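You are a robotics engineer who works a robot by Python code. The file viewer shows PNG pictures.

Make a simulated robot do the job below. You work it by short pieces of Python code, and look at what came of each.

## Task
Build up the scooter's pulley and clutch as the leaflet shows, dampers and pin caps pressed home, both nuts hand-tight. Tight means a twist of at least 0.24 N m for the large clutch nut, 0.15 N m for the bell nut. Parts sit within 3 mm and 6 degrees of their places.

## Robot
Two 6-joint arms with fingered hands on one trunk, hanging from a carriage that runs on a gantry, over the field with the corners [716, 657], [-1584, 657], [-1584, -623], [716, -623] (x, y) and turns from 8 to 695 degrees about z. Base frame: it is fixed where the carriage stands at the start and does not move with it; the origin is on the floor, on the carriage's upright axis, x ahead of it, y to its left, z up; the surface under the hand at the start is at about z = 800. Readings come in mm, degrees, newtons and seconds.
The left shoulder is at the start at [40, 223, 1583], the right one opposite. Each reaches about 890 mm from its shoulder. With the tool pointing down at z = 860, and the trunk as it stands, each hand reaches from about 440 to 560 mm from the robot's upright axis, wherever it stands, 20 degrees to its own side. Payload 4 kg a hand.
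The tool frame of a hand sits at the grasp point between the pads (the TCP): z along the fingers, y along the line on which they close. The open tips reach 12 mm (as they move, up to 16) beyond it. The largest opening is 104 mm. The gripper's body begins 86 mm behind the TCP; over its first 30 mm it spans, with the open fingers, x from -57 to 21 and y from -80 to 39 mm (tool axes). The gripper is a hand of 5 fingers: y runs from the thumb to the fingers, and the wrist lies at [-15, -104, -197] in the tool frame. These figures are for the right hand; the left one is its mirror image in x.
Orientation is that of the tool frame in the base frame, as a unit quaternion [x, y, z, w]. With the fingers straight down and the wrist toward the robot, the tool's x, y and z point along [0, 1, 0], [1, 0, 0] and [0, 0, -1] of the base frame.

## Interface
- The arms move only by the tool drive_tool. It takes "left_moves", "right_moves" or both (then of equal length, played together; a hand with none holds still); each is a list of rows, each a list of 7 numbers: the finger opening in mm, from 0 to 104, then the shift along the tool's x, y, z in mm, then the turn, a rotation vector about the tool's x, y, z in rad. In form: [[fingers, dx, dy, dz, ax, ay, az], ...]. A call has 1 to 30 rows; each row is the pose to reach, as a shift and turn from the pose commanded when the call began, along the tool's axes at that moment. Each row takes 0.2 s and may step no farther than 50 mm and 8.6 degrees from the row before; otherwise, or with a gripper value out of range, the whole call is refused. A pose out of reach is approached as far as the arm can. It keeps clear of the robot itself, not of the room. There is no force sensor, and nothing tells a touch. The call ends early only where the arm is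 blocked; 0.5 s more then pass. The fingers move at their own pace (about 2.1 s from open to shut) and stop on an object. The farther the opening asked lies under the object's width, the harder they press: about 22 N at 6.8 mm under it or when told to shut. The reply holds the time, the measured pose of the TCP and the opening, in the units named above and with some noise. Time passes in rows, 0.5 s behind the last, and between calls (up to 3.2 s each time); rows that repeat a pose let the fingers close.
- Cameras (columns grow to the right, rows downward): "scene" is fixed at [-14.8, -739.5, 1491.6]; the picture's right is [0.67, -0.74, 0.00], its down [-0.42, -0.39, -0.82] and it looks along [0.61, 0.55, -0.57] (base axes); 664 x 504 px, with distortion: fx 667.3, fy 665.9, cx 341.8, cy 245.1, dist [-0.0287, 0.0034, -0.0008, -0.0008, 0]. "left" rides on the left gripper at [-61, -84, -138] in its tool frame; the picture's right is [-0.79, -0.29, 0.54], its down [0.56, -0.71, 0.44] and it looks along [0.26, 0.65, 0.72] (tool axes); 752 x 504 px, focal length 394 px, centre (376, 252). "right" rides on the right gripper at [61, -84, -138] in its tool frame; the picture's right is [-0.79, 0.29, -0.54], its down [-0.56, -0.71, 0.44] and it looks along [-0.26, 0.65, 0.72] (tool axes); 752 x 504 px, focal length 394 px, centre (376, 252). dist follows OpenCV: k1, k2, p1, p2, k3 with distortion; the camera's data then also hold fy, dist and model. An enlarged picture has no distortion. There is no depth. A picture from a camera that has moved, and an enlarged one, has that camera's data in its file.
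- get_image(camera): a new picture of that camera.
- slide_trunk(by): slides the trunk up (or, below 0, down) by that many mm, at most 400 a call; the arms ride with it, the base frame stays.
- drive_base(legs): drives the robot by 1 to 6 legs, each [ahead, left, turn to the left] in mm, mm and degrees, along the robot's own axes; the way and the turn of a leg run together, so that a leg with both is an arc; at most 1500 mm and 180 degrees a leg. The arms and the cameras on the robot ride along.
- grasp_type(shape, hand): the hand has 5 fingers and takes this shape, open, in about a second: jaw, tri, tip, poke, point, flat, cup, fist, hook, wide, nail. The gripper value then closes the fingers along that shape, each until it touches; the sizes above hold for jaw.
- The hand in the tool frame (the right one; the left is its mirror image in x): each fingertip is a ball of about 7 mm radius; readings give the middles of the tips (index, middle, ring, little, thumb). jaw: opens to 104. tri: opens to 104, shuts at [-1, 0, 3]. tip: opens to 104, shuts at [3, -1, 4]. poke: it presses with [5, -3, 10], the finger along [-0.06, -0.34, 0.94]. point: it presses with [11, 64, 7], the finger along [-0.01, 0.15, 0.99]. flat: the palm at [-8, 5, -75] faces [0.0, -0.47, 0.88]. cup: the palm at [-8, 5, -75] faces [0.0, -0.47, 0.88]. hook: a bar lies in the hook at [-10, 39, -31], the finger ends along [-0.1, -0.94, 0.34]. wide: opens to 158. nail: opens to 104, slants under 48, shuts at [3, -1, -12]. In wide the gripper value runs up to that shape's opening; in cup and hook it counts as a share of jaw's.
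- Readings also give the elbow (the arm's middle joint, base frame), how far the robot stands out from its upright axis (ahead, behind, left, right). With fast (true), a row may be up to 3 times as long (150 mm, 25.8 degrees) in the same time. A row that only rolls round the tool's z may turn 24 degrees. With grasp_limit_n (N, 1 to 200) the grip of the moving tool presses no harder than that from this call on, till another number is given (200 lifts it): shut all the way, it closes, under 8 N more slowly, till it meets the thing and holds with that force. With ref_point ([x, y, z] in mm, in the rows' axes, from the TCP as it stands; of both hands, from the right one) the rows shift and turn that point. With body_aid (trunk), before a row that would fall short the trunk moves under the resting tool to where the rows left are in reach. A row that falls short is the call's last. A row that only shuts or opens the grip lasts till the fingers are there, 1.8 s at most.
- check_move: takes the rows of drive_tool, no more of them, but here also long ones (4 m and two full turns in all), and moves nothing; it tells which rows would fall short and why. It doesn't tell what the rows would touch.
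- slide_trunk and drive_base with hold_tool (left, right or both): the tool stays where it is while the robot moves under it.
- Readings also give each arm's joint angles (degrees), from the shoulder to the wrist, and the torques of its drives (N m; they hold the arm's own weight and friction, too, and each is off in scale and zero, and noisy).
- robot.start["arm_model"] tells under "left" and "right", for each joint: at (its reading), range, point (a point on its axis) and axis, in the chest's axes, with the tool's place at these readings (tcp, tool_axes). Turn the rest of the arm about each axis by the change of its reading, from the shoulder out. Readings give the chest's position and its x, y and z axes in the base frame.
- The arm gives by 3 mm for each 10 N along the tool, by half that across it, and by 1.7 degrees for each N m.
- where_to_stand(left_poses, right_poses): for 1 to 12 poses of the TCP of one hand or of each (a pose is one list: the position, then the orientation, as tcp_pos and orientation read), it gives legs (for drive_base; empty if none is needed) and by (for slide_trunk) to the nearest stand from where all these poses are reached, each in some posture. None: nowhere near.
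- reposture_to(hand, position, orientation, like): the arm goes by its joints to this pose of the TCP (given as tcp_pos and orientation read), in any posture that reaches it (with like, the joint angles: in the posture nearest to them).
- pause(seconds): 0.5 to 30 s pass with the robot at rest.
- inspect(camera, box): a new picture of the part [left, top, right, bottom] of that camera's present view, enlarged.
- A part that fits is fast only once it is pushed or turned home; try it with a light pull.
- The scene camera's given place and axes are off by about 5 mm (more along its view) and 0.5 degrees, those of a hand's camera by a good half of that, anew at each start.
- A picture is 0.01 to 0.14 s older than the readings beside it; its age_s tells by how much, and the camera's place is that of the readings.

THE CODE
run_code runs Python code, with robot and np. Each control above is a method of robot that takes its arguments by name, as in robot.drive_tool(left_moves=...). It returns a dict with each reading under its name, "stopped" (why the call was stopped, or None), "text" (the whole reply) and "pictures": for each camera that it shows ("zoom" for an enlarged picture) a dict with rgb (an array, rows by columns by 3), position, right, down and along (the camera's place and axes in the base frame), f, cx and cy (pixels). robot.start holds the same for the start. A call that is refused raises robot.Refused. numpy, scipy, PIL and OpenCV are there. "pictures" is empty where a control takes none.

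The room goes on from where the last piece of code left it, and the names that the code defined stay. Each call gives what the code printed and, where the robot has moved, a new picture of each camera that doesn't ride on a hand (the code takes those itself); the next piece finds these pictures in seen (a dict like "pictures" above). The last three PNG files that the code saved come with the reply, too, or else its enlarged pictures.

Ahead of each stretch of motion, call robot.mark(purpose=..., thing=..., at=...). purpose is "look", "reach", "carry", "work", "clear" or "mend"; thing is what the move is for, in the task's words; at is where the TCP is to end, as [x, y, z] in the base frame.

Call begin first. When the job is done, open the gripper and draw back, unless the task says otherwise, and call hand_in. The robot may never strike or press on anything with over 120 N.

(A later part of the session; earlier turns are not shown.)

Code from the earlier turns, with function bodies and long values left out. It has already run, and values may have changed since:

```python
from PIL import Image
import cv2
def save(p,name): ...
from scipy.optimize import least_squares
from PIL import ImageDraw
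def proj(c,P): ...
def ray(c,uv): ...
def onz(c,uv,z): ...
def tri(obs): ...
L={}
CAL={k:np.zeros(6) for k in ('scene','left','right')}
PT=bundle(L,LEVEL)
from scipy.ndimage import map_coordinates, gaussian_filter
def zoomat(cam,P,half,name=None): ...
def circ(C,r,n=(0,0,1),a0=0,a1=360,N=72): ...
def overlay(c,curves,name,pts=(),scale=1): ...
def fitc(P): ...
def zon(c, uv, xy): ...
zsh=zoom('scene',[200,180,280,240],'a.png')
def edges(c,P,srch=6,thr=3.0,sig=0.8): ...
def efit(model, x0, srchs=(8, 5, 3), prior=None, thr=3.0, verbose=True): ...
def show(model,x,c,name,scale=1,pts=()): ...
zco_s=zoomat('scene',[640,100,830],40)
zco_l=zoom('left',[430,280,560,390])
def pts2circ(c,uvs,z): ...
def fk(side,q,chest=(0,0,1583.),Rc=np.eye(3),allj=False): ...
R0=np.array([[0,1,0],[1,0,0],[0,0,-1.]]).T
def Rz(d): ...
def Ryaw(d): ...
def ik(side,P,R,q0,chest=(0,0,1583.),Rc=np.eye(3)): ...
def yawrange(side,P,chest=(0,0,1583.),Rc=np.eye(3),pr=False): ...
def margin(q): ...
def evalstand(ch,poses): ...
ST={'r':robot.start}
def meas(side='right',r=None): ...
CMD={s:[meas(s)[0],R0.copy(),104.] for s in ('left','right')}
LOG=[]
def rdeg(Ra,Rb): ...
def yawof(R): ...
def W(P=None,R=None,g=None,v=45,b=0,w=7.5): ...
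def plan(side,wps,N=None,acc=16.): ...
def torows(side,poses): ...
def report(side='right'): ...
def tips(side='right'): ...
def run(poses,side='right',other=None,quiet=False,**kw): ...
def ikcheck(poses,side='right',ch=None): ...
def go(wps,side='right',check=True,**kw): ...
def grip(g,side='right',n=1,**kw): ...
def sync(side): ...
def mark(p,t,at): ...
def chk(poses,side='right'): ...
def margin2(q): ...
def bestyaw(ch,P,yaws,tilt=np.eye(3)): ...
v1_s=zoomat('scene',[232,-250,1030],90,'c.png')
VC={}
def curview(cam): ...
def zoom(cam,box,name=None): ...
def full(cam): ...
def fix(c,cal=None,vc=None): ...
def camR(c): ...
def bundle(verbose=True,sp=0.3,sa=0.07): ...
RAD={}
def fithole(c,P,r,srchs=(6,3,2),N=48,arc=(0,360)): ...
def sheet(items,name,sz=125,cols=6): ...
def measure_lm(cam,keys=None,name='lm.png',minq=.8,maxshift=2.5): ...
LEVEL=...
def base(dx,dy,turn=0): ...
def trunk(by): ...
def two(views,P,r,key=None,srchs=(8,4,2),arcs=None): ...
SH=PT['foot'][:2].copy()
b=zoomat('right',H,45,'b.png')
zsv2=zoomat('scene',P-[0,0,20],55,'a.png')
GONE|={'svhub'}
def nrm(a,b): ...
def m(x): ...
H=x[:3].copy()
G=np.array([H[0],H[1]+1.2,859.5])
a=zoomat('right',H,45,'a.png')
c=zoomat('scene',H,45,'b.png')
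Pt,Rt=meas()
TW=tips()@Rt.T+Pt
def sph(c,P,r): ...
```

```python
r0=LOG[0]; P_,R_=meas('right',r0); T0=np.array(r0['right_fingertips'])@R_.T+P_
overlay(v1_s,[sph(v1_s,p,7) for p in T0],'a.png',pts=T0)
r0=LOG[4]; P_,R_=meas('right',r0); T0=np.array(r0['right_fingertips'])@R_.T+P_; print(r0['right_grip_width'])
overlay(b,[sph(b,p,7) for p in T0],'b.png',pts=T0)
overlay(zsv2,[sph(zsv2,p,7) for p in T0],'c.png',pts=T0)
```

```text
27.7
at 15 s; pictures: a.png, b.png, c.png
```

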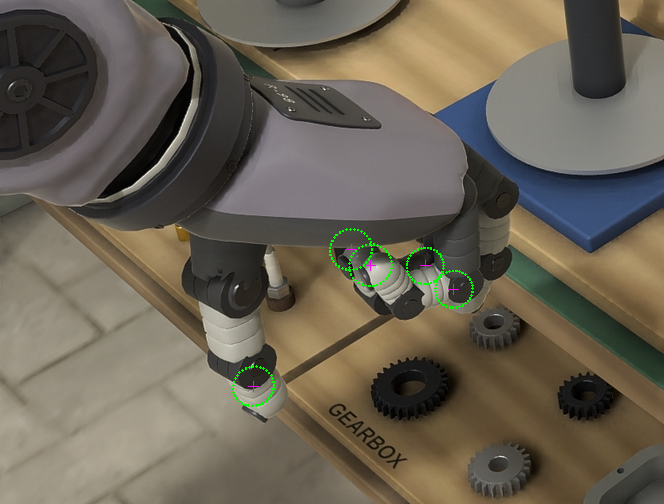

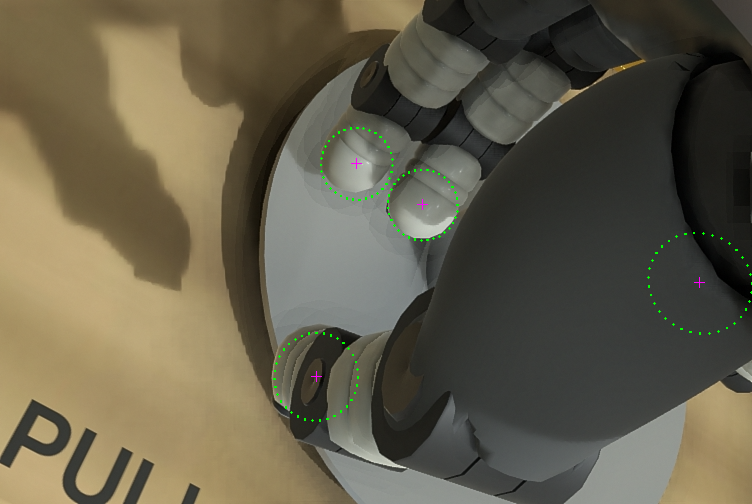

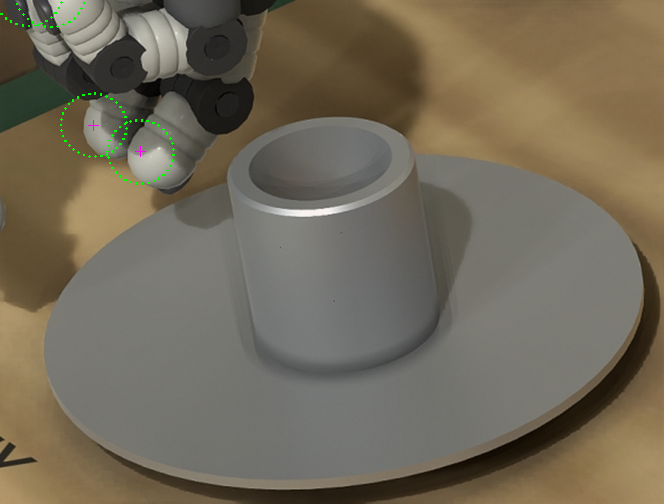

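```python
def fitball(c,uv0,rpx,a0,a1,srchs=(6,3,2),fixr=False):
    if '_g' not in c: c['_g']=gaussian_filter(c['rgb'].astype(float),(.8,.8,0))
    cc=fix(c); x=np.array([uv0[0],uv0[1],rpx],float); D=200.
    def curve(x):
        d=ray(cc,x[:2]); e1=np.cross(cc['down'],d); e1/=np.linalg.norm(e1); e2=np.cross(d,e1); a=np.radians(np.linspace(a0,a1,40))
        return cc['position']+D*d+(x[2]*D/cc['f'])*(np.cos(a)[:,None]*e1+np.sin(a)[:,None]*e2)
    x=efit(lambda x:[(c,curve(x))],x,srchs=srchs,prior=[30,30,.05 if fixr else 5],thr=1.5,verbose=False)
    return x,curve(x)
def crop(c,uv,h,curves,sz=250):
    im=Image.fromarray(c['rgb'].astype(np.uint8)).transform((sz,sz),Image.EXTENT,(uv[0]-h+.5,uv[1]-h+.5,uv[0]+h+.5,uv[1]+h+.5),Image.BICUBIC); d=ImageDraw.Draw(im)
    for C in curves:
        for u,v in (proj(fix(c),C)-uv[:2]+h)/(2*h)*sz: d.ellipse([u-.7,v-.7,u+.7,v+.7],fill=(0,255,0))
    return im
def montage(ims,name,cols=3):
    w,h=ims[0].size; S=Image.new('RGB',(w*cols,h*((len(ims)+cols-1)//cols)))
    for i,im in enumerate(ims): S.paste(im,(i%cols*w,i//cols*h))
    S.save(name)
def tipsW(r): 
    P_,R_=meas('right',r); return np.array(r['right_fingertips'])@R_.T+P_
ims=[]; cand=[]
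for c,r,i,uv,rp,a0,a1 in [(b,LOG[4],0,(354,160),32,40,220),(b,LOG[4],1,(421,206),33,40,220),(zsv2,LOG[4],1,(159,157),31,100,230),(zsv2,LOG[4],0,(113,128),30,90,220),(v1_s,LOG[0],4,(267,398),19,-30,80),(v1_s,LOG[0],3,(380,270),19,200,330)]:
    x,C=fitball(c,uv,rp,a0,a1); T=tipsW(r)[i]; D=np.linalg.norm(T-fix(c)['position'])
    print(c['name'],i,x,'r mm',x[2]*D/c['f'],'off px',x[:2]-proj(fix(c),T),'mm',(x[:2]-proj(fix(c),T))*D/c['f']); ims.append(crop(c,x,rp*2,[C])); cand.append((c,x,T))
montage(ims,'a.png')
```

```text
right 0 [353.84 158.32  32.87] r mm 6.455834838117755 off px [-2.98 -5.41] mm [-0.58 -1.06]
right 1 [421.4  203.52  33.5 ] r mm 6.8054586268349375 off px [-1.3  -1.38] mm [-0.26 -0.28]
scene 1 [162.05 155.14  31.94] r mm 7.375064703420937 off px [21.33  3.16] mm [4.93 0.73]
scene 0 [116.08 126.08  30.5 ] r mm 7.110414764661376 off px [22.24  0.89] mm [5.18 0.21]
scene 4 [253.88 390.11  27.88] r mm 10.772451476118126 off px [0.26 3.75] mm [0.1  1.45]
scene 3 [380.18 269.47  16.97] r mm 5.999160294197241 off px [9.54 4.2 ] mm [3.37 1.48]
at 15 s; pictures: a.png
```

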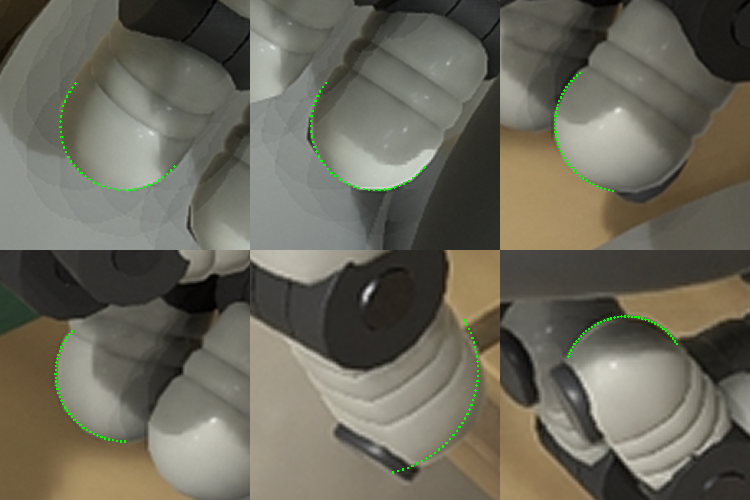

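```python
KN=[(cand[i][0],cand[i][1][:2],cand[i][2]) for i in (0,1,2,3)]
x,C=fitball(v1_s,(380,271),19.3,200,330,fixr=True); KN.append((v1_s,x[:2],tipsW(LOG[0])[3]))
def bundle(verbose=True,sp=0.3,sa=0.07):
    lev={k for g in LEVEL for k in g}
    keys=[k for k in L if len(L[k])>1 or (len(L[k])==1 and k in lev)]; P0=np.array([PT[k] if k in PT else tri([(fix(c),uv) for c,uv in L[k]])[0] for k in keys])
    names=['scene','left','right']; views=sorted({c.get('view') for k in keys for c,uv in L[k]}-{None}); nv=len(views)
    groups={}
    for i,k in enumerate(keys):
        for c,uv in L[k]:
            g=groups.setdefault((c['name'],c.get('view')),[c,[],[]]); g[1].append(i); g[2].append([(uv[0]-c['cx'])/c['f'],(uv[1]-c['cy'])/c['f']])
    def res(x,parts=False):
        cal={n:x[6*i:6*i+6] for i,n in enumerate(names)}; vc={v:x[18+6*i:24+6*i] for i,v in enumerate(views)}; P=x[18+6*nv:].reshape(-1,3); out=[]; pp={}; kn=[]
        for gk,(c,ii,xy) in groups.items():
            cc=fix(c,cal,vc); q=(P[ii]-cc['position'])@cc['R']; e=q[:,:2]-np.array(xy)*q[:,2:]
            out.append(e.ravel()/0.15); pp[gk]=(ii,e)
        for c,uv,T in KN:
            cc=fix(c,cal,{}); q=(T-cc['position'])@cc['R']; e=q[:2]-np.array([(uv[0]-c['cx'])/c['f'],(uv[1]-c['cy'])/c['f']])*q[2]; out.append(e/.5); kn.append(e)
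        if parts: return pp,kn
        for g in LEVEL:
            z=np.array([P[keys.index(k),2] for k in g if k in keys]); out.append((z-z.mean())/0.12)
        out+=[cal['scene']/[5,5,9,.5,.5,.5],cal['left']/[3,3,5,.3,.3,.3],cal['right']/[3,3,5,.3,.3,.3]]
        for v in views: out.append(vc[v]/[sp,sp,sp,sa,sa,sa])
        return np.concatenate(out)
    x0=np.r_[np.concatenate([CAL[n] for n in names]),np.concatenate([VC.get(v,np.zeros(6)) for v in views]),P0.ravel()]
    s=least_squares(res,x0,loss='soft_l1',f_scale=2.,x_scale='jac',max_nfev=30)
    for i,n in enumerate(names): CAL[n]=s.x[6*i:6*i+6]
    for i,v in enumerate(views): VC[v]=s.x[18+6*i:24+6*i]
    PT.update(dict(zip(keys,s.x[18+6*nv:].reshape(-1,3))))
    sd=np.sqrt(np.diag(np.linalg.pinv(s.jac.T@s.jac)))
    print('scene',CAL['scene'],'right',CAL['right'],'sd',sd[12:18],'cost %.1f'%s.cost,'ringA',PT['ringA'],'foot',PT['foot'])
    if verbose:
        pp,kn=res(s.x,True)
        for gk,(ii,e) in pp.items():
            n=np.linalg.norm(e,axis=1); print(gk,len(ii),'rms %.2f'%np.sqrt((n**2).mean()),[(keys[i],round(a,2)) for i,a in zip(ii,n) if a>.4],VC.get(gk[1]))
        print('known',[(c['name'][0],np.round(e,1).tolist()) for (c,_,_),e in zip(KN,kn)])
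for k in ('plT1','plT2','plT3','plS1','plS2','plS3','stick','stick2','corner'): pass
bundle(); print(CAL['left'])
```

```text
scene [-0.97  4.44 -0.11 -0.3   0.03 -0.22] right [ 0.43 -0.68 -8.18 -0.1  -0.05 -0.09] sd [0.46 0.48 0.57 0.09 0.08 0.06] cost 23.8 ringA [763.13 -50.65 825.06] foot [510.29 -44.87 850.11]
('right', 'r0') 23 rms 0.11 [] [ 0.15 -0.05 -0.09 -0.03 -0.    0.03]
('left', 'l0') 13 rms 0.09 [] [-0.01  0.01  0.    0.02  0.01 -0.  ]
('scene', None) 33 rms 0.08 [] None
('right', 'r1') 7 rms 0.03 [] [ 0.06  0.06  0.12  0.02 -0.03 -0.01]
('right', 'r3') 3 rms 0.05 [] [-0.61  0.04 -0.18  0.01  0.04 -0.03]
known [('r', [0.6, 0.1]), ('r', [0.0, -0.9]), ('s', [-0.4, 0.4]), ('s', [-0.6, 0.9]), ('s', [0.3, -0.5])]
[-0.55  1.36 -3.1  -0.23 -0.17  0.31]
at 15 s; pictures: none, as the robot has not moved
```

```python
ZB=815.0; SH=PT['foot'][:2].copy()
print('shaft top',zon(fix(zsh),(288,104),SH))
mark('carry','movable sheave',[SH[0],SH[1]+1.2,904])
go([W([G[0],G[1],900],v=25,b=20),W([G[0],G[1]-25,1036],b=70,v=40),W([SH[0],SH[1]+1.2,1034],v=35)])
print(tips())
Pt,Rt=meas()
a=zoomat('right',Pt,75,'a.png'); c=zoomat('scene',Pt-[0,0,35],65,'b.png')
```

```text
shaft top (np.float64(976.7153604819766), array([ 0.04, -0.03]))
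!! clock: 18.3
left_tcp_pos: [580.2, 781.4, 1067.1]
left_orientation: [0.707, 0.707, 0.001, 0.0]
left_grip_width: 103.7
left_shape: jaw
left_fingertips: [[-10.9, 57.8, 3.2], [10.0, 59.1, 3.7], [30.9, 58.7, 0.1], [54.4, 54.8, -18.5], [-0.6, -58.6, 2.0]]
left_joint angles: [-28.0, 22.8, 0.0, 126.9, 10.9, -60.6, 15.5]
left_joint torques: [0.91, 7.85, 0.15, 5.81, -0.94, 0.51, 0.21]
left_elbow: [160.1, 799.7, 1248.8]
right_tcp_pos: [509.0, -36.1, 1034.8]
right_orientation: [0.707, 0.707, 0.0, -0.001]
right_grip_width: 32.9
right_shape: tri
right_fingertips: [[8.1, 23.9, 4.5], [-9.9, 22.6, 3.2], [-27.2, -3.6, -65.2], [-43.0, -6.9, -71.1], [0.1, -24.0, 3.1]]
right_joint angles: [-61.8, 73.0, 0.0, 100.7, -45.9, -11.7, 118.1]
right_joint torques: [3.46, 7.76, 2.32, 4.37, 0.16, -0.43, 0.08]
right_elbow: [207.5, -107.7, 1465.6]
right hand out of reach, approached as far as the arm can: row 12 (row 12: the arm can't take that pose from this posture; short by 5.0 mm and 0.0 degrees)
right joints allow a turn about the tool's z of: [0.0, 0.0]
trunk travel left (down, up): [-713.0, 87.0]
robot x, y, heading: [241.0, 440.0, -0.3]
stands out: [415.0, 147.0, 425.0, 619.0]
chest position: [240.8, 443.3, 1542.2]
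chest axes: [[1.0, 0.0, -0.0002], [0.0, 1.0, 0.0004], [0.0002, -0.0004, 1.0]]
right t 18.3 tcp [ 509.   -36.1 1034.8] err [-1.29  7.57  0.8 ] rot err [ 0.08  0.08 -0.  ] yaw 0.0 w 32.9 stopped None
[[  8.1  23.9   4.5]
 [ -9.9  22.6   3.2]
 [-27.2  -3.6 -65.2]
 [-43.   -6.9 -71.1]
 [  0.1 -24.    3.1]]
at 18 s; pictures: scene, a.png, b.png
```

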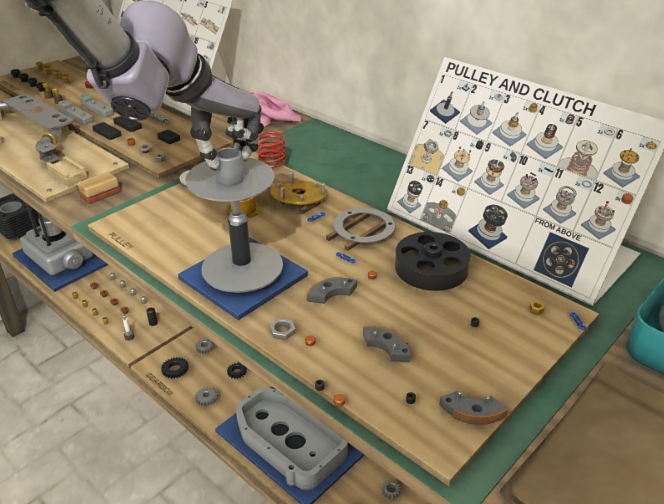

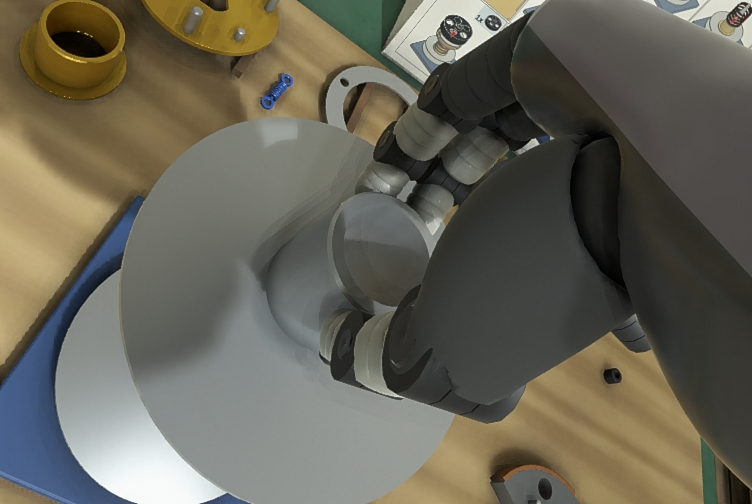

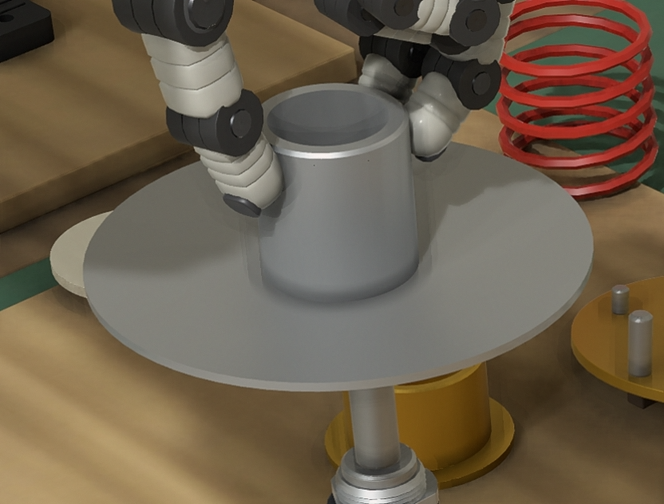

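```python
sync('right'); CMD['right'][1]=R0.copy()
def msv(a,c):
    def m(x):
        n=nrm(x[3],x[4]); C=x[:3]; y=yawof(a['tcp'][1])
        return [(c,circ(C,15.3,n,a0=150,a1=400)),(c,circ(C-38.5*n,65,n,a0=-50,a1=0)),(c,circ(C-38.5*n,65,n,a0=110,a1=150)),(a,circ(C-38.5*n,65,n,a0=30+y,a1=180+y)),(a,circ(C,15.3,n,a0=10+y,a1=120+y))]
    return m
P,e=tri([(fix(a),(385,250)),(fix(c),(331,117))]); print(P,e,Pt)
m=msv(a,c); x=efit(m,list(P)+[0,0],srchs=(14,7,3)); show(m,x,a,'a.png'); show(m,x,c,'b.png')
print('in tool',Rt.T@(x[:3]-Pt),Rt.T@nrm(x[3],x[4]))
for yw in (-10,-20,-30,-40):
    ps=plan('right',[W([SH[0],SH[1],1030],Ryaw(yw),v=10),W([SH[0],SH[1],904],v=20)]); print(yw,ikcheck(ps[:3])[1],ikcheck(ps)[1],chk(ps))
```

```text
[ 510.74  -37.81 1037.95] [1.2487056833782966, 1.248705683378285] [ 509.   -36.1 1034.8]
[ 512.71  -35.18 1037.27    0.39   -0.84] n 291 med 0.52
in tool [ 0.93  3.71 -2.47] [-0.01  0.01 -1.  ]
-10 [-55.61  61.09   0.   107.68 -12.64 -22.09  80.69] [-31.79  31.79   0.    88.47  16.91 -20.93  21.66] every row is in reach
-20 [-55.1   59.73   0.   109.33 -11.71 -25.56  80.69] [-31.37  29.02   0.    87.36   1.08 -23.38  41.67] every row is in reach
-30 [-55.07  59.45   0.   109.9  -11.65 -26.5   80.84] [-30.58  26.7    0.    86.86  -9.7  -28.14  57.16] every row is in reach
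-40 [-54.99  59.19   0.   110.26 -11.51 -27.18  80.84] [-29.33  24.49   0.    86.79 -16.18 -34.43  68.44] every row is in reach
at 18 s; pictures: scene, a.png, b.png
```

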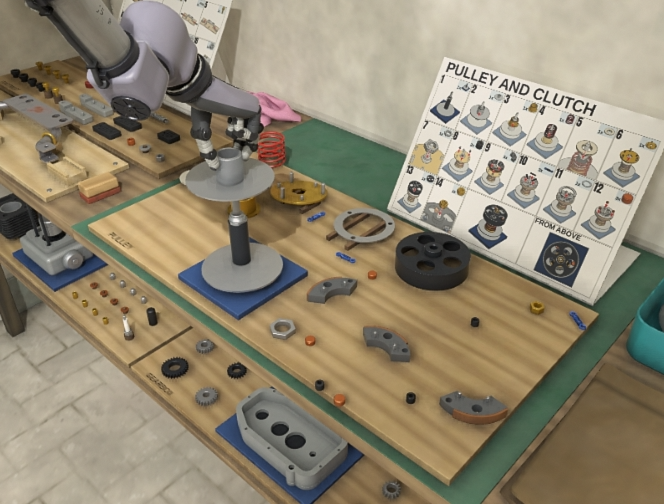

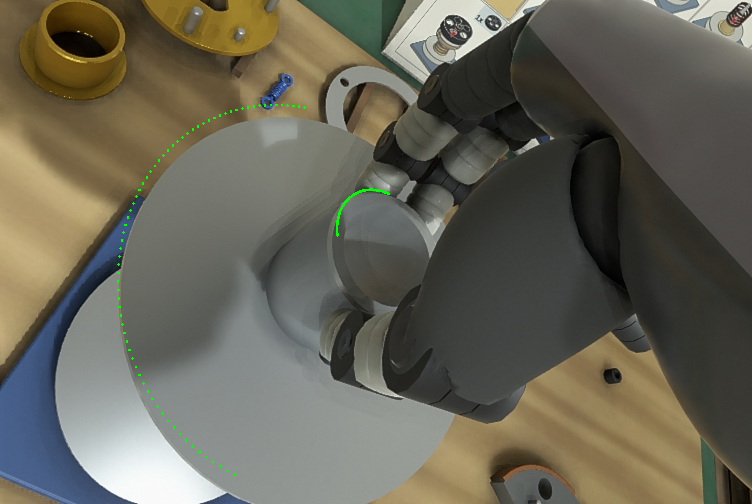

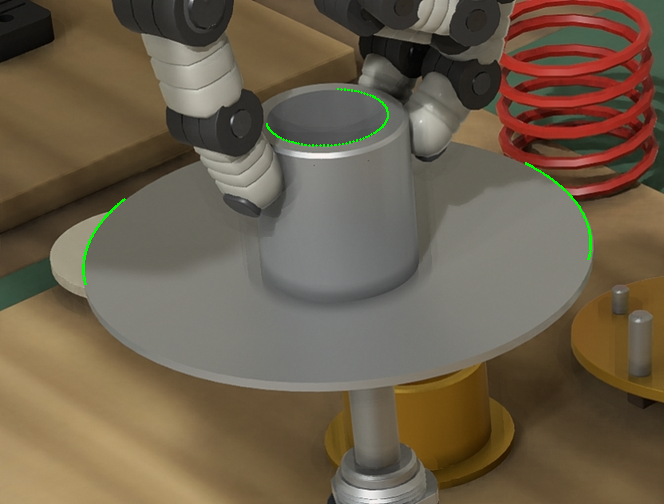

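```python
print(a['age_s'],c['age_s'])
print(measure_lm('right',keys=['ringA','sp1a','sp1b','dm1','sh2big'],name='c.png',maxshift=5))
def pinview(cam='right',keys=None,sp=0.5,sa=0.15):
    v=curview(cam); obs=[(c,uv,PT[k]) for k in L for c,uv in L[k] if c.get('view')==v and k in PT]
    def res(q):
        o=[]
        for c,uv,P in obs:
            cc=fix(c,None,{v:q}); p=(P-cc['position'])@cc['R']; o.append((p[:2]-np.array([(uv[0]-c['cx'])/c['f'],(uv[1]-c['cy'])/c['f']])*p[2])/.15)
        return np.r_[np.concatenate(o),q/[sp,sp,sp,sa,sa,sa]]
    s=least_squares(res,np.zeros(6),loss='soft_l1'); VC[v]=s.x; print('view',v,len(obs),s.x,'rms',np.sqrt((s.fun[:-6]**2).mean())*.15)
pinview(sp=1,sa=.3)
def m2(x):
    n=nrm(x[3],x[4]); C=x[:3]; y=0
    return [(a,circ(C-38.5*n,65,n,a0=20+y,a1=180+y)),(a,circ(C,19.8,n,a0=0+y,a1=60+y))]
def m1(x):
    n=nrm(x[3],x[4]); C=x[:3]
    return [(c,circ(C,15.3,n,a0=150,a1=400)),(c,circ(C-38.5*n,65,n,a0=-50,a1=0)),(c,circ(C-38.5*n,65,n,a0=110,a1=150))]
m=lambda x:m1(x)+m2(x)[:1]
x=efit(m,[510.5,-38,1039,0,0],srchs=(14,7,3)); show(m,x,a,'a.png'); show(m,x,c,'b.png'); print('in tool',Rt.T@(x[:3]-Pt),Rt.T@nrm(x[3],x[4]))
```

```text
0.049 0.037
{}
Traceback (most recent call last):
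  File "code45", line 12, in <module>
    pinview(sp=1,sa=.3)
    ~~~~~~~^^^^^^^^^^^^
  File "code45", line 11, in pinview
    s=least_squares(res,np.zeros(6),loss='soft_l1'); VC[v]=s.x; print('view',v,len(obs),s.x,'rms',np.sqrt((s.fun[:-6]**2).mean())*.15)
  File "code45", line 10, in res
    return np.r_[np.concatenate(o),q/[sp,sp,sp,sa,sa,sa]]
                 ~~~~~~~~~~~~~~^^^
ValueError: need at least one array to concatenate
at 18 s; pictures: c.png
```

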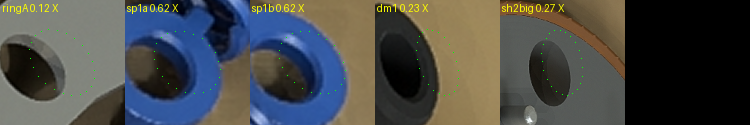

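```python
n_=full('right'); print(a['position'],n_['position'],a['along'],n_['along'],n_['age_s'])
def findhole(c,P,r,rng=6,step=.5,N=32,arc=(0,360)):
    # coarse search of a horizontal circle by edge strength along its normals
    if '_g' not in c: c['_g']=gaussian_filter(c['rgb'].astype(float),(.8,.8,0))
    im=gaussian_filter(c['_g'],(1.2,1.2,0)); gy,gx=np.gradient(im,axis=(0,1)); cc=fix(c)
    uv=proj(cc,circ(P,r,N=N,a0=arc[0],a1=arc[1])); t=np.gradient(uv,axis=0); t/=np.linalg.norm(t,axis=1,keepdims=True); n=np.c_[-t[:,1],t[:,0]]
    dep=(P-cc['position'])@cc['along']; h=int(rng*cc['f']/dep); du,dv=np.meshgrid(np.arange(-h,h+1),np.arange(-h,h+1)); Hh,Ww=im.shape[:2]; S=np.zeros(du.shape)
    for (u,v),nn in zip(uv,n):
        U=np.clip(np.round(u+du).astype(int),0,Ww-1);V=np.clip(np.round(v+dv).astype(int),0,Hh-1)
        S+=np.log(.3+np.linalg.norm(gx[V,U]*nn[0]+gy[V,U]*nn[1],axis=-1))
    i=np.unravel_index(S.argmax(),S.shape); return onz(cc,proj(cc,P)+[du[i],dv[i]],P[2])
def measure_lm(cam,keys=None,name='lm.png',minq=.85,maxshift=2.5,rng=0):
    c0=full(cam); cc=fix(c0); H,Wd=c0['rgb'].shape[:2]; items=[]; got={}
    for k in keys or RAD:
        if k in GONE: continue
        P=PT[k]; uv=proj(cc,P); d=ray(cc,uv)
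        if (P-cc['position'])@cc['along']<20 or not(8<uv[0]<Wd-8 and 8<uv[1]<H-8) or d[2]>-.38: continue
        if cam=='right' and HM[int(uv[1]),int(uv[0])]: continue
        dep=(P-cc['position'])@cc['along']; z=zoomat(cam,P,max(dep/cc['f']*H/12,RAD[k]*(4 if RAD[k]<8 else 2)))
        try: Q,ql=fithole(z,findhole(z,P,RAD[k],rng) if rng else P,RAD[k],srchs=(4,3,2) if rng else ((8,4,2) if RAD[k]>4 else (5,3,2)))
        except Exception as e: continue
        ok=ql>=minq and np.linalg.norm(Q-P)<maxshift
        items.append((z,Q,RAD[k],'%s %.2f %s'%(k,ql,'ok' if ok else 'X')))
        if ok:
            L[k]=[o for o in L.get(k,[]) if not(o[0]['name']==cam and o[0].get('view')==z['view'])]+[(z,proj(fix(z),Q))]; got[k]=np.round(Q-P,1)[:2].tolist()
    if name: sheet(items,name)
    return got
HM=np.zeros((504,752),np.uint8); cv2.fillPoly(HM,[np.array([(470,165),(520,155),(752,230),(752,504),(610,504),(540,380),(470,430),(400,370),(415,310),(470,260)])],1)
print(measure_lm('right',name='c.png',maxshift=12,rng=7))
pinview(sp=2,sa=.6)
```

```text
[ 424.6   24.5 1172.4] [ 424.6   24.5 1172.4] [ 0.64 -0.26 -0.72] [ 0.64 -0.26 -0.72] 0.049
{'ringA': [-3.6, 2.1], 'ringC': [-3.8, -8.0], 'sh2big': [-2.0, 3.8], 'sp1a': [-3.1, 1.8], 'dm1': [-2.9, 4.8], 'sp1b': [-3.4, 1.9]}
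view r8 6 [ 1.97 -0.1   1.65 -0.22  0.01 -0.17] rms 2.868693203516588
at 18 s; pictures: c.png
```

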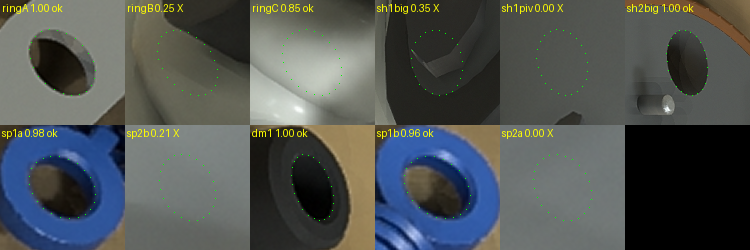

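```python
L['ringC']=[o for o in L['ringC'] if o[0].get('view')!='r8']; VC.pop('r8')
pinview(sp=3,sa=.5)
def m(x):
    n=nrm(x[3],x[4]); C=x[:3]
    return [(c,circ(C,15.3,n,a0=150,a1=400)),(c,circ(C-38.5*n,65,n,a0=-50,a1=0)),(c,circ(C-38.5*n,65,n,a0=110,a1=150)),(a,circ(C-38.5*n,65,n,a0=20,a1=180))]
x=efit(m,[510.5,-38,1039,0,0],srchs=(20,12,7,3)); show(m,x,a,'a.png'); show(m,x,c,'b.png'); print('in tool',Rt.T@(x[:3]-Pt),Rt.T@nrm(x[3],x[4]))
r=ST['r']; print(fk('right',r['right_joint angles'],np.array(r['chest position']),np.array(r['chest axes']).T)[0],Pt)
for r in LOG: print(fk('right',r['right_joint angles'],np.array(r['chest position']),np.array(r['chest axes']).T)[0]-meas('right',r)[0])
TW=tipsW(ST['r']); overlay(c,[sph(c,p,7) for p in TW],'c.png',pts=TW)
```

```text
view r8 5 [ 1.26 -0.77  1.76 -0.14 -0.07 -0.09] rms 0.03177726696932349
[ 509.9   -39.03 1039.7     0.53   -0.67] n 281 med 0.22
in tool [-2.93  0.89 -4.9 ] [-0.01  0.01 -1.  ]
[ 507.73  -37.96 1034.83] [ 509.   -36.1 1034.8]
[-0.45 -0.28 -0.17]
[-0.44  0.39  1.09]
[-0.89  0.54  1.17]
[-0.72 -0.27  1.04]
[-0.62 -0.37  1.24]
[-0.36  0.71  0.42]
[-1.33 -0.55  1.29]
[-1.27 -1.86  0.03]
at 18 s; pictures: a.png, b.png, c.png
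```

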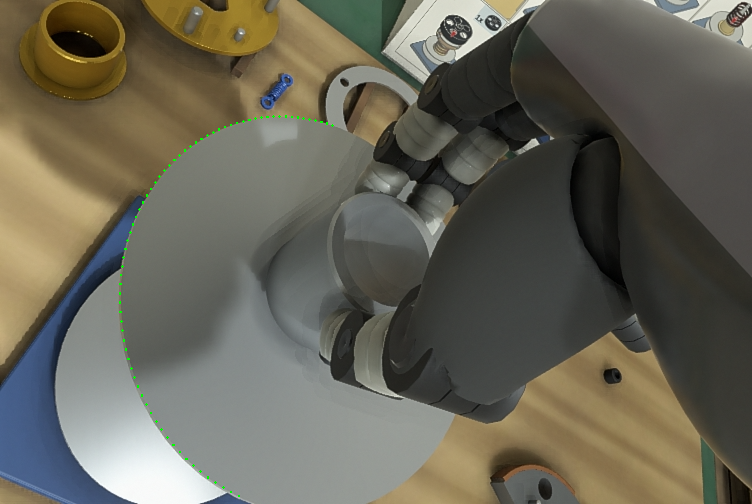

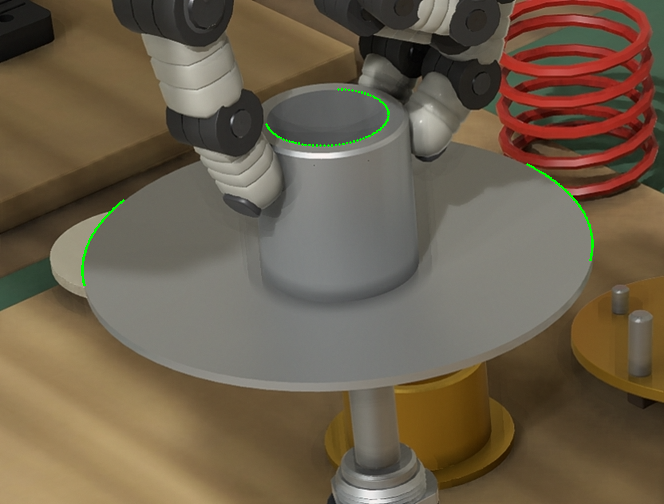

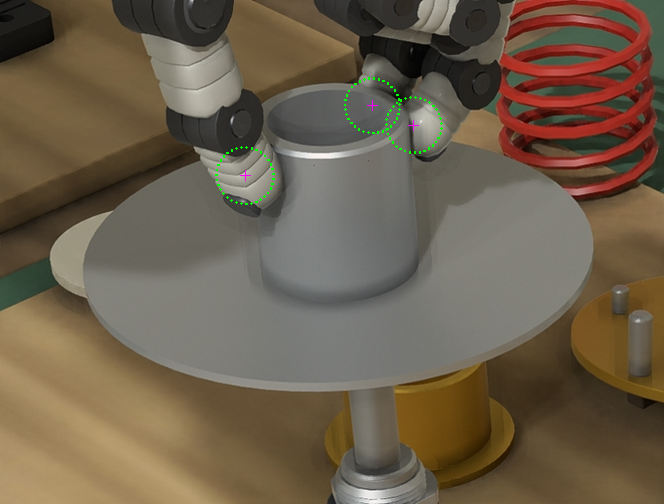

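```python
def go(wps,side='right',check=True,**kw):
    ps=plan(side,wps)
    if check:
        t=chk(ps,side)
        if 'every row' not in t: print(t); raise Exception('out of reach')
    return run(ps,side,**kw)
go([W([511.3,-43.2,1028],Ryaw(-12),v=8,b=4),W([511.3,-43.2,996],Ryaw(-20),v=12)])
Pt,Rt=meas(); print(ST['r']['right_joint angles'])
a=zoomat('right',Pt,75,'a.png'); c=zoomat('scene',Pt-[0,0,35],65,'b.png')
print(measure_lm('right',name='c.png',maxshift=6,rng=5,minq=.9))
```

```text
right t 20.8 tcp [512.5 -46.5 995.5] err [ 1.2 -3.3 -0.5] rot err [ 0.25  0.04 -0.04] yaw -20.0 w 32.6 stopped None
[-44.4, 44.5, 0.0, 105.9, -2.5, -31.4, 62.2]
{'ringA': [-0.4, 1.3], 'ringB': [-0.4, 1.3], 'ringC': [-0.4, 1.4], 'sh2piv': [-0.6, 2.1], 'sp1a': [-0.5, 1.4], 'sp1b': [-0.5, 1.4], 'dm2': [-0.3, 2.9]}
at 21 s; pictures: scene, a.png, b.png, c.png
```

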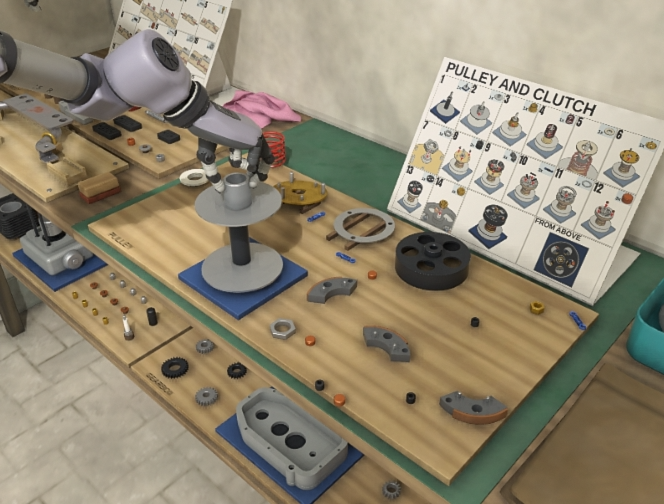

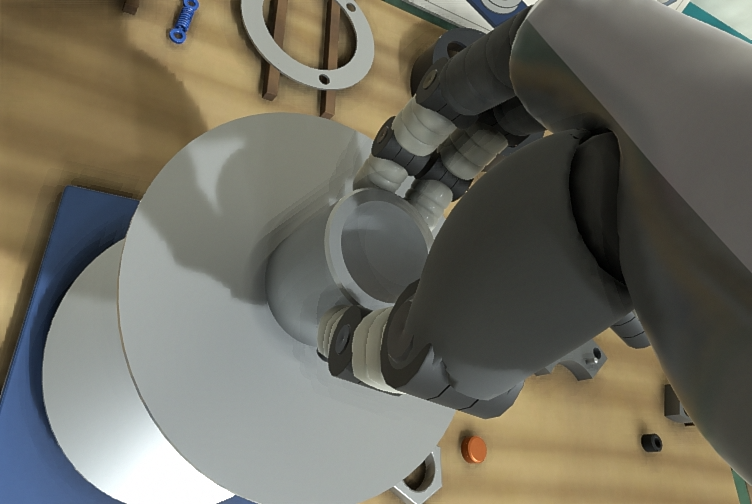

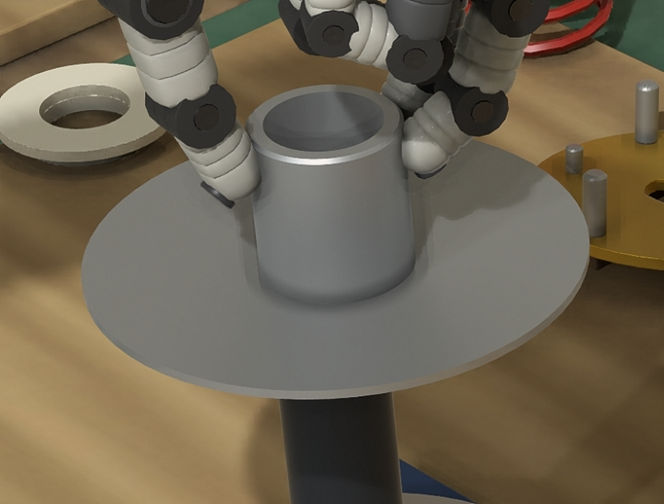

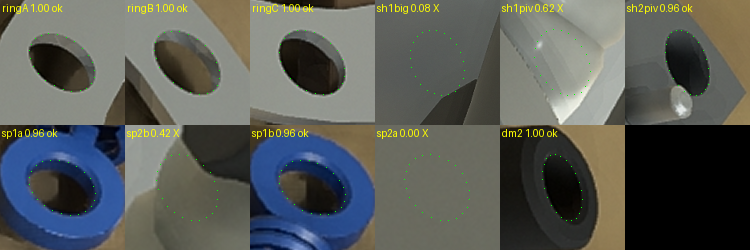

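```python
def dropview(v):
    for k in L: L[k]=[o for o in L[k] if o[0].get('view')!=v]
    VC.pop(v,None)
dropview('r8'); sync('right'); CMD['right'][1]=Ryaw(-20)
bundle(); SH=PT['foot'][:2].copy()
def m(x):
    n=nrm(x[3],x[4]); C=x[:3]
    return [(c,circ(C,15.3,n,a0=100,a1=400)),(c,circ(C-38.5*n,65,n,a0=-50,a1=0)),(c,circ(C-38.5*n,65,n,a0=110,a1=150)),(a,circ(C-38.5*n,65,n,a0=0,a1=160))]
x=efit(m,[511.5,-48,999,0,0],srchs=(16,10,6,3)); show(m,x,a,'a.png'); show(m,x,c,'b.png'); print('in tool',Rt.T@(x[:3]-Pt)); n=nrm(x[3],x[4]); print('bottom',x[:3]-51.4*n,SH)
```

```text
scene [-0.63  4.45 -0.13 -0.3   0.01 -0.2 ] right [ 0.47 -0.89 -7.7  -0.1  -0.07 -0.1 ] sd [0.44 0.45 0.48 0.08 0.06 0.05] cost 28.0 ringA [763.76 -50.04 824.3 ] foot [510.42 -44.6  849.76]
('right', 'r0') 23 rms 0.11 [] [ 0.11  0.08 -0.07  0.   -0.    0.03]
('left', 'l0') 13 rms 0.09 [] [-0.01  0.02  0.01  0.02  0.01 -0.  ]
('scene', None) 33 rms 0.08 [] None
('right', 'r9') 7 rms 0.08 [] [ 0.19 -0.29  0.15 -0.08  0.01  0.  ]
('right', 'r1') 7 rms 0.04 [] [ 0.    0.14  0.05  0.04 -0.01  0.01]
('right', 'r3') 3 rms 0.07 [] [-0.89  0.11 -0.24  0.03  0.04 -0.03]
known [('r', [0.7, 0.4]), ('r', [0.0, -0.6]), ('s', [-0.3, 0.3]), ('s', [-0.5, 0.8]), ('s', [0.2, -0.5])]
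[513.21 -47.56 999.5    0.02  -0.04] n 283 med 0.24
in tool [-0.73  1.02 -4.01]
bottom [513.19 -47.52 948.1 ] [510.42 -44.6 ]
at 21 s; pictures: a.png, b.png
```

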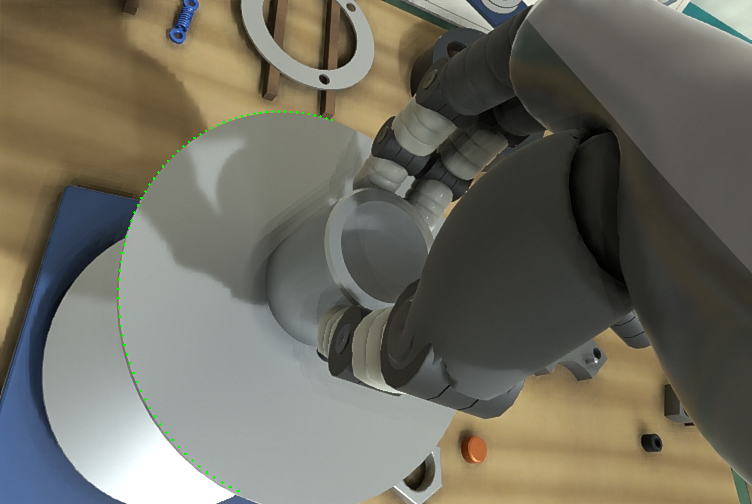

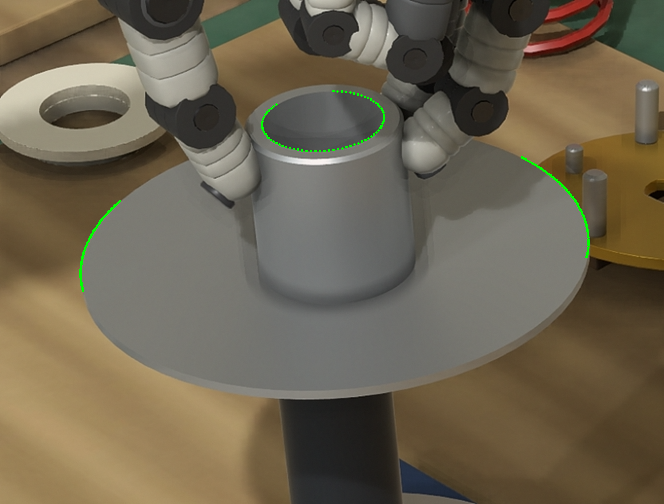

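```python
P=CMD['right'][0]+np.r_[SH-np.array([513.19,-47.52]),0]
go([W(P-[0,0,4],v=4),W(P-[0,0,15],v=6),W(P-[0,0,34],v=5)])
Pt,Rt=meas(); print(tips(),ST['r']['right_joint torques'])
a=zoomat('right',Pt,75,'a.png'); c=zoomat('scene',Pt-[0,0,35],65,'b.png')
x=efit(m,[SH[0],SH[1],Pt[2]+4,0,0],srchs=(10,6,3)); show(m,x,a,'a.png'); show(m,x,c,'b.png'); print('in tool',Rt.T@(x[:3]-Pt))
```

```text
right t 22.9 tcp [508.7 -43.4 961.8] err [-1.03  0.18  0.3 ] rot err [ 0.23 -0.12 -0.11] yaw -20.1 w 32.6 stopped None
[[  8.1  23.9   4.5]
 [-10.3  23.1   2.4]
 [-27.2  -3.6 -65.2]
 [-43.   -6.9 -71.1]
 [  0.1 -24.    3.1]] [0.72, 9.62, 1.91, 7.27, -1.44, 1.2, 0.04]
[510.34 -44.93 966.03  -0.18  -0.57] n 288 med 0.04
in tool [-0.86  2.07 -4.23]
at 23 s; pictures: scene, a.png, b.png
```

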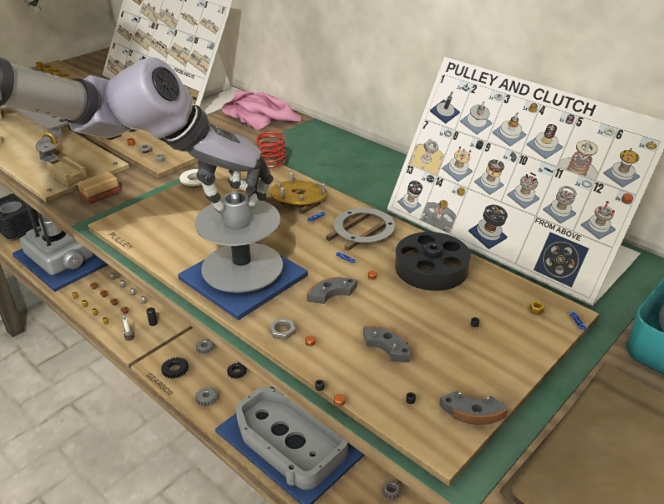

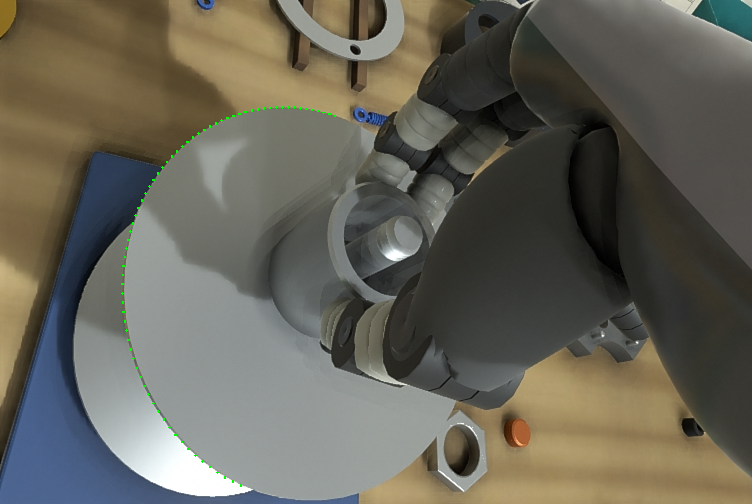

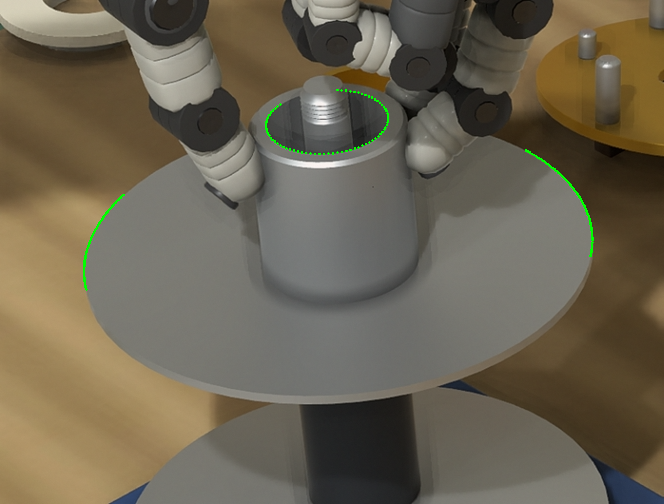

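```python
P=CMD['right'][0].copy()
go([W([P[0],P[1],915],v=14),W([P[0],P[1],902.5],v=5)])
Pt,Rt=meas()
a=zoomat('right',Pt,75,'a.png'); c=zoomat('scene',Pt+[0,0,10],85,'b.png')
x=efit(m,[SH[0],SH[1],Pt[2]+4,0,0],srchs=(10,6,3))
```

```text
right t 24.8 tcp [511.  -44.5 902.9] err [ 1.27 -0.92  0.4 ] rot err [ 0.32 -0.06 -0.04] yaw -20.0 w 31.5 stopped None
[510.02 -44.82 907.16  -0.16   0.14] n 274 med 0.24
at 25 s; pictures: scene, a.png, b.png
```

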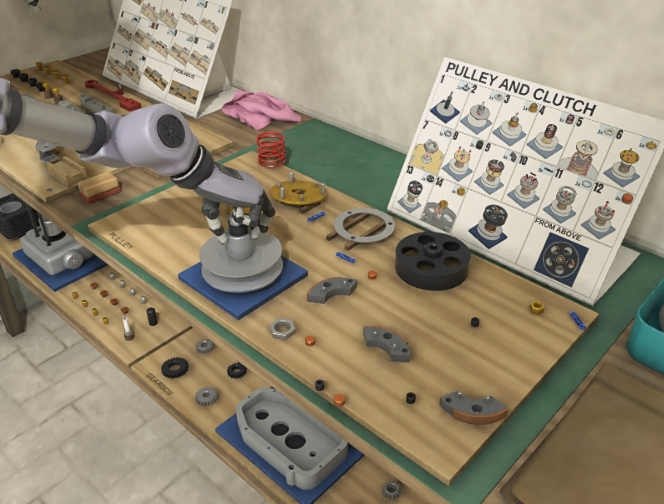

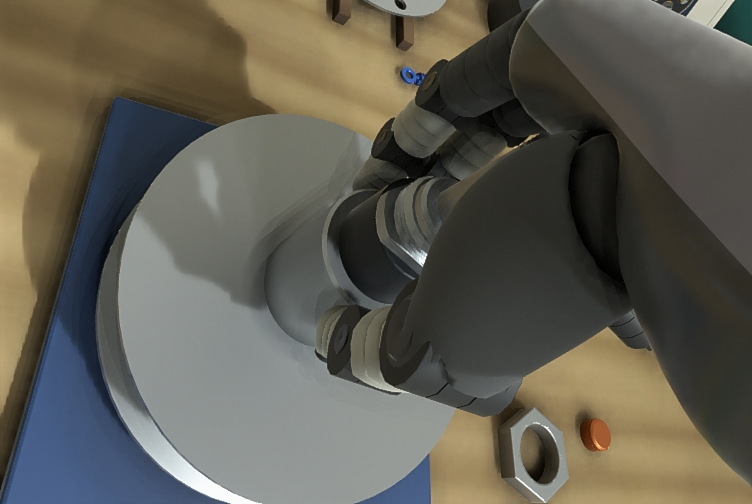

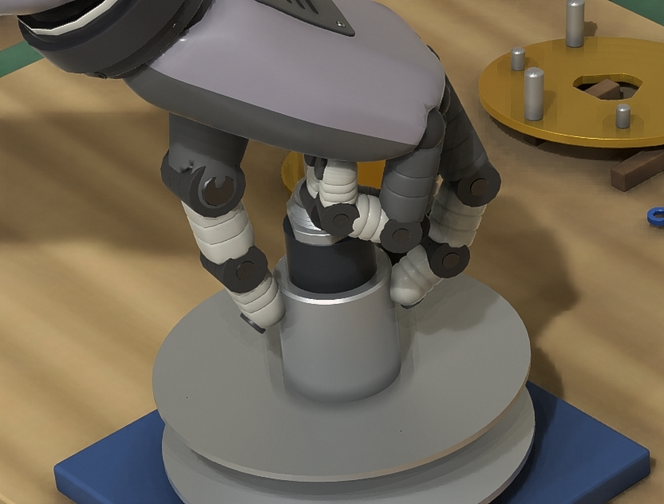

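```python
mc=lambda x:[(zco_l,circ([x[0],x[1],x[2]],x[3])),(zco_s,circ([x[0],x[1],x[2]],x[3],a0=-60,a1=90))]
xc=efit(mc,[648.5,112,848,20.3],srchs=(14,8,4)); CO=xc[:3].copy()
mark('clear','movable sheave',[P[0],P[1],1000])
grip(46)
mark('reach','collar',[CO[0],CO[1],CO[2]-2])
go([W([P[0],P[1],940],g=56,v=20),W([P[0],P[1],1004],g=60,b=18,v=35),W([CO[0]-50,CO[1]-55,985],Ryaw(-8),g=66,b=60),W([CO[0],CO[1]+.8,890],Ryaw(0),g=66,v=35)])
a=zoomat('right',CO,45,'a.png'); c=zoomat('scene',CO,40,'b.png'); s=zoomat('scene',[SH[0],SH[1],900],85,'c.png')
print(measure_lm('right',name=None,maxshift=4,rng=3,minq=.95))
```

```text
[648.45 114.05 846.93  20.44] n 144 med 0.25
right t 26.8 tcp [511.1 -44.5 902.6] err [ 1.37 -0.92  0.1 ] rot err [ 0.23 -0.12  0.05] yaw -20.0 w 46.8 stopped None
right t 29.6 tcp [649.6 116.3 887.6] err [ 1.15  1.45 -2.4 ] rot err [0.   0.16 0.  ] yaw 0.0 w 65.0 stopped None
{'ringC': [-0.3, 0.2]}
at 30 s; pictures: scene, a.png, b.png, c.png
```

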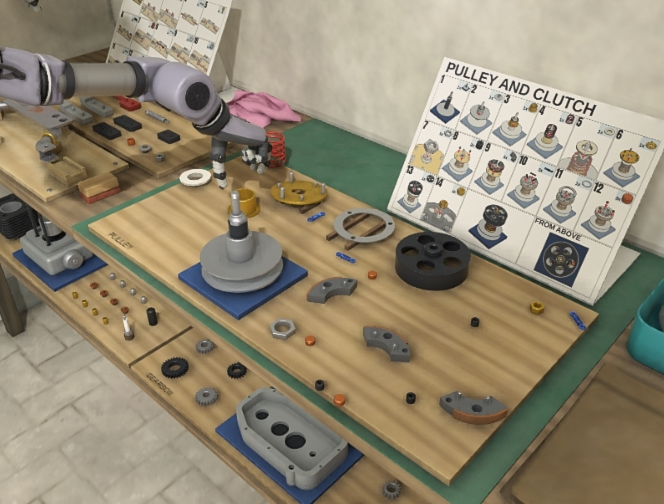

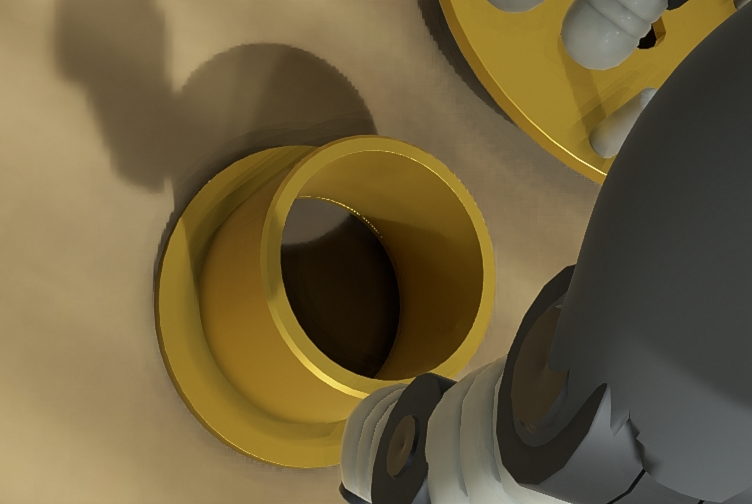

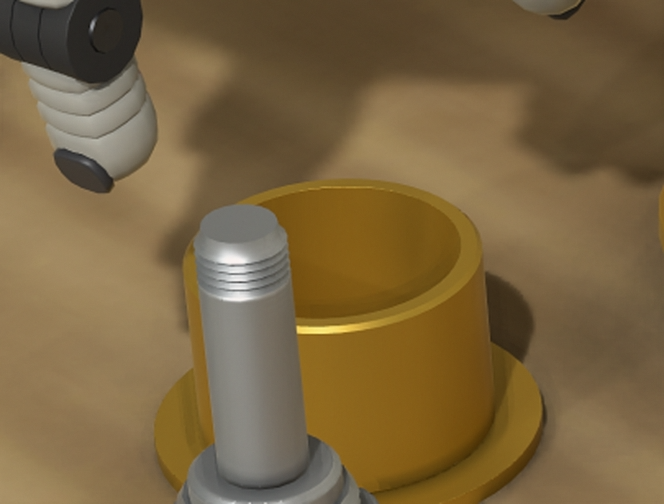

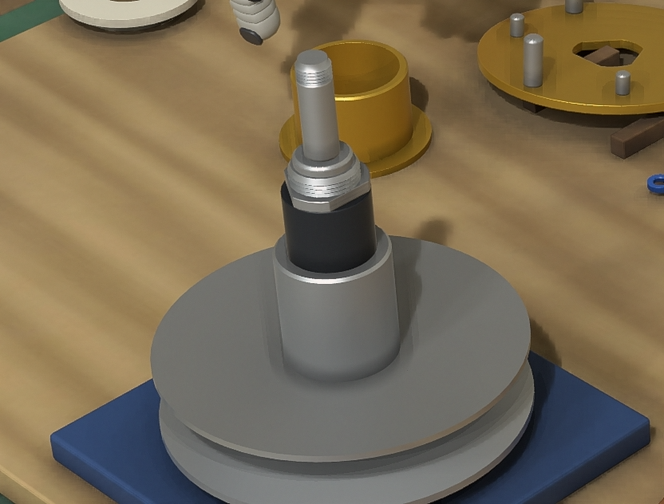

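```python
Pt,Rt=meas()
mc=lambda x:[(a,circ(x[:3],x[3])),(c,circ(x[:3],x[3],a0=-130,a1=90))]
xc=efit(mc,list(CO)+[20.4],srchs=(14,8,4)); CO=xc[:3].copy(); print(fithole(a,CO,20.4),fithole(c,CO,20.4,arc=(-130,90)))
ms=lambda x:[(s,circ([SH[0]+x[1],SH[1]+x[2],x[0]],65,a0=-50,a1=10)),(s,circ([SH[0]+x[1],SH[1]+x[2],x[0]],65,a0=90,a1=150)),(s,circ([SH[0]+x[1],SH[1]+x[2],x[0]+38.5],15.3,a0=170,a1=300))]
x=efit(ms,[862.5,0,0],prior=[10,.05,.05]); show(ms,x,s,'a.png')
```

```text
[648.78 114.24 846.9   20.19] n 107 med 0.24
(array([648.7, 114. , 846.9]), 0.25) (array([648.58, 114.35, 846.9 ]), 0.9166666666666666)
[863.53  -0.01   0.21] n 219 med 0.01
at 30 s; pictures: a.png
```

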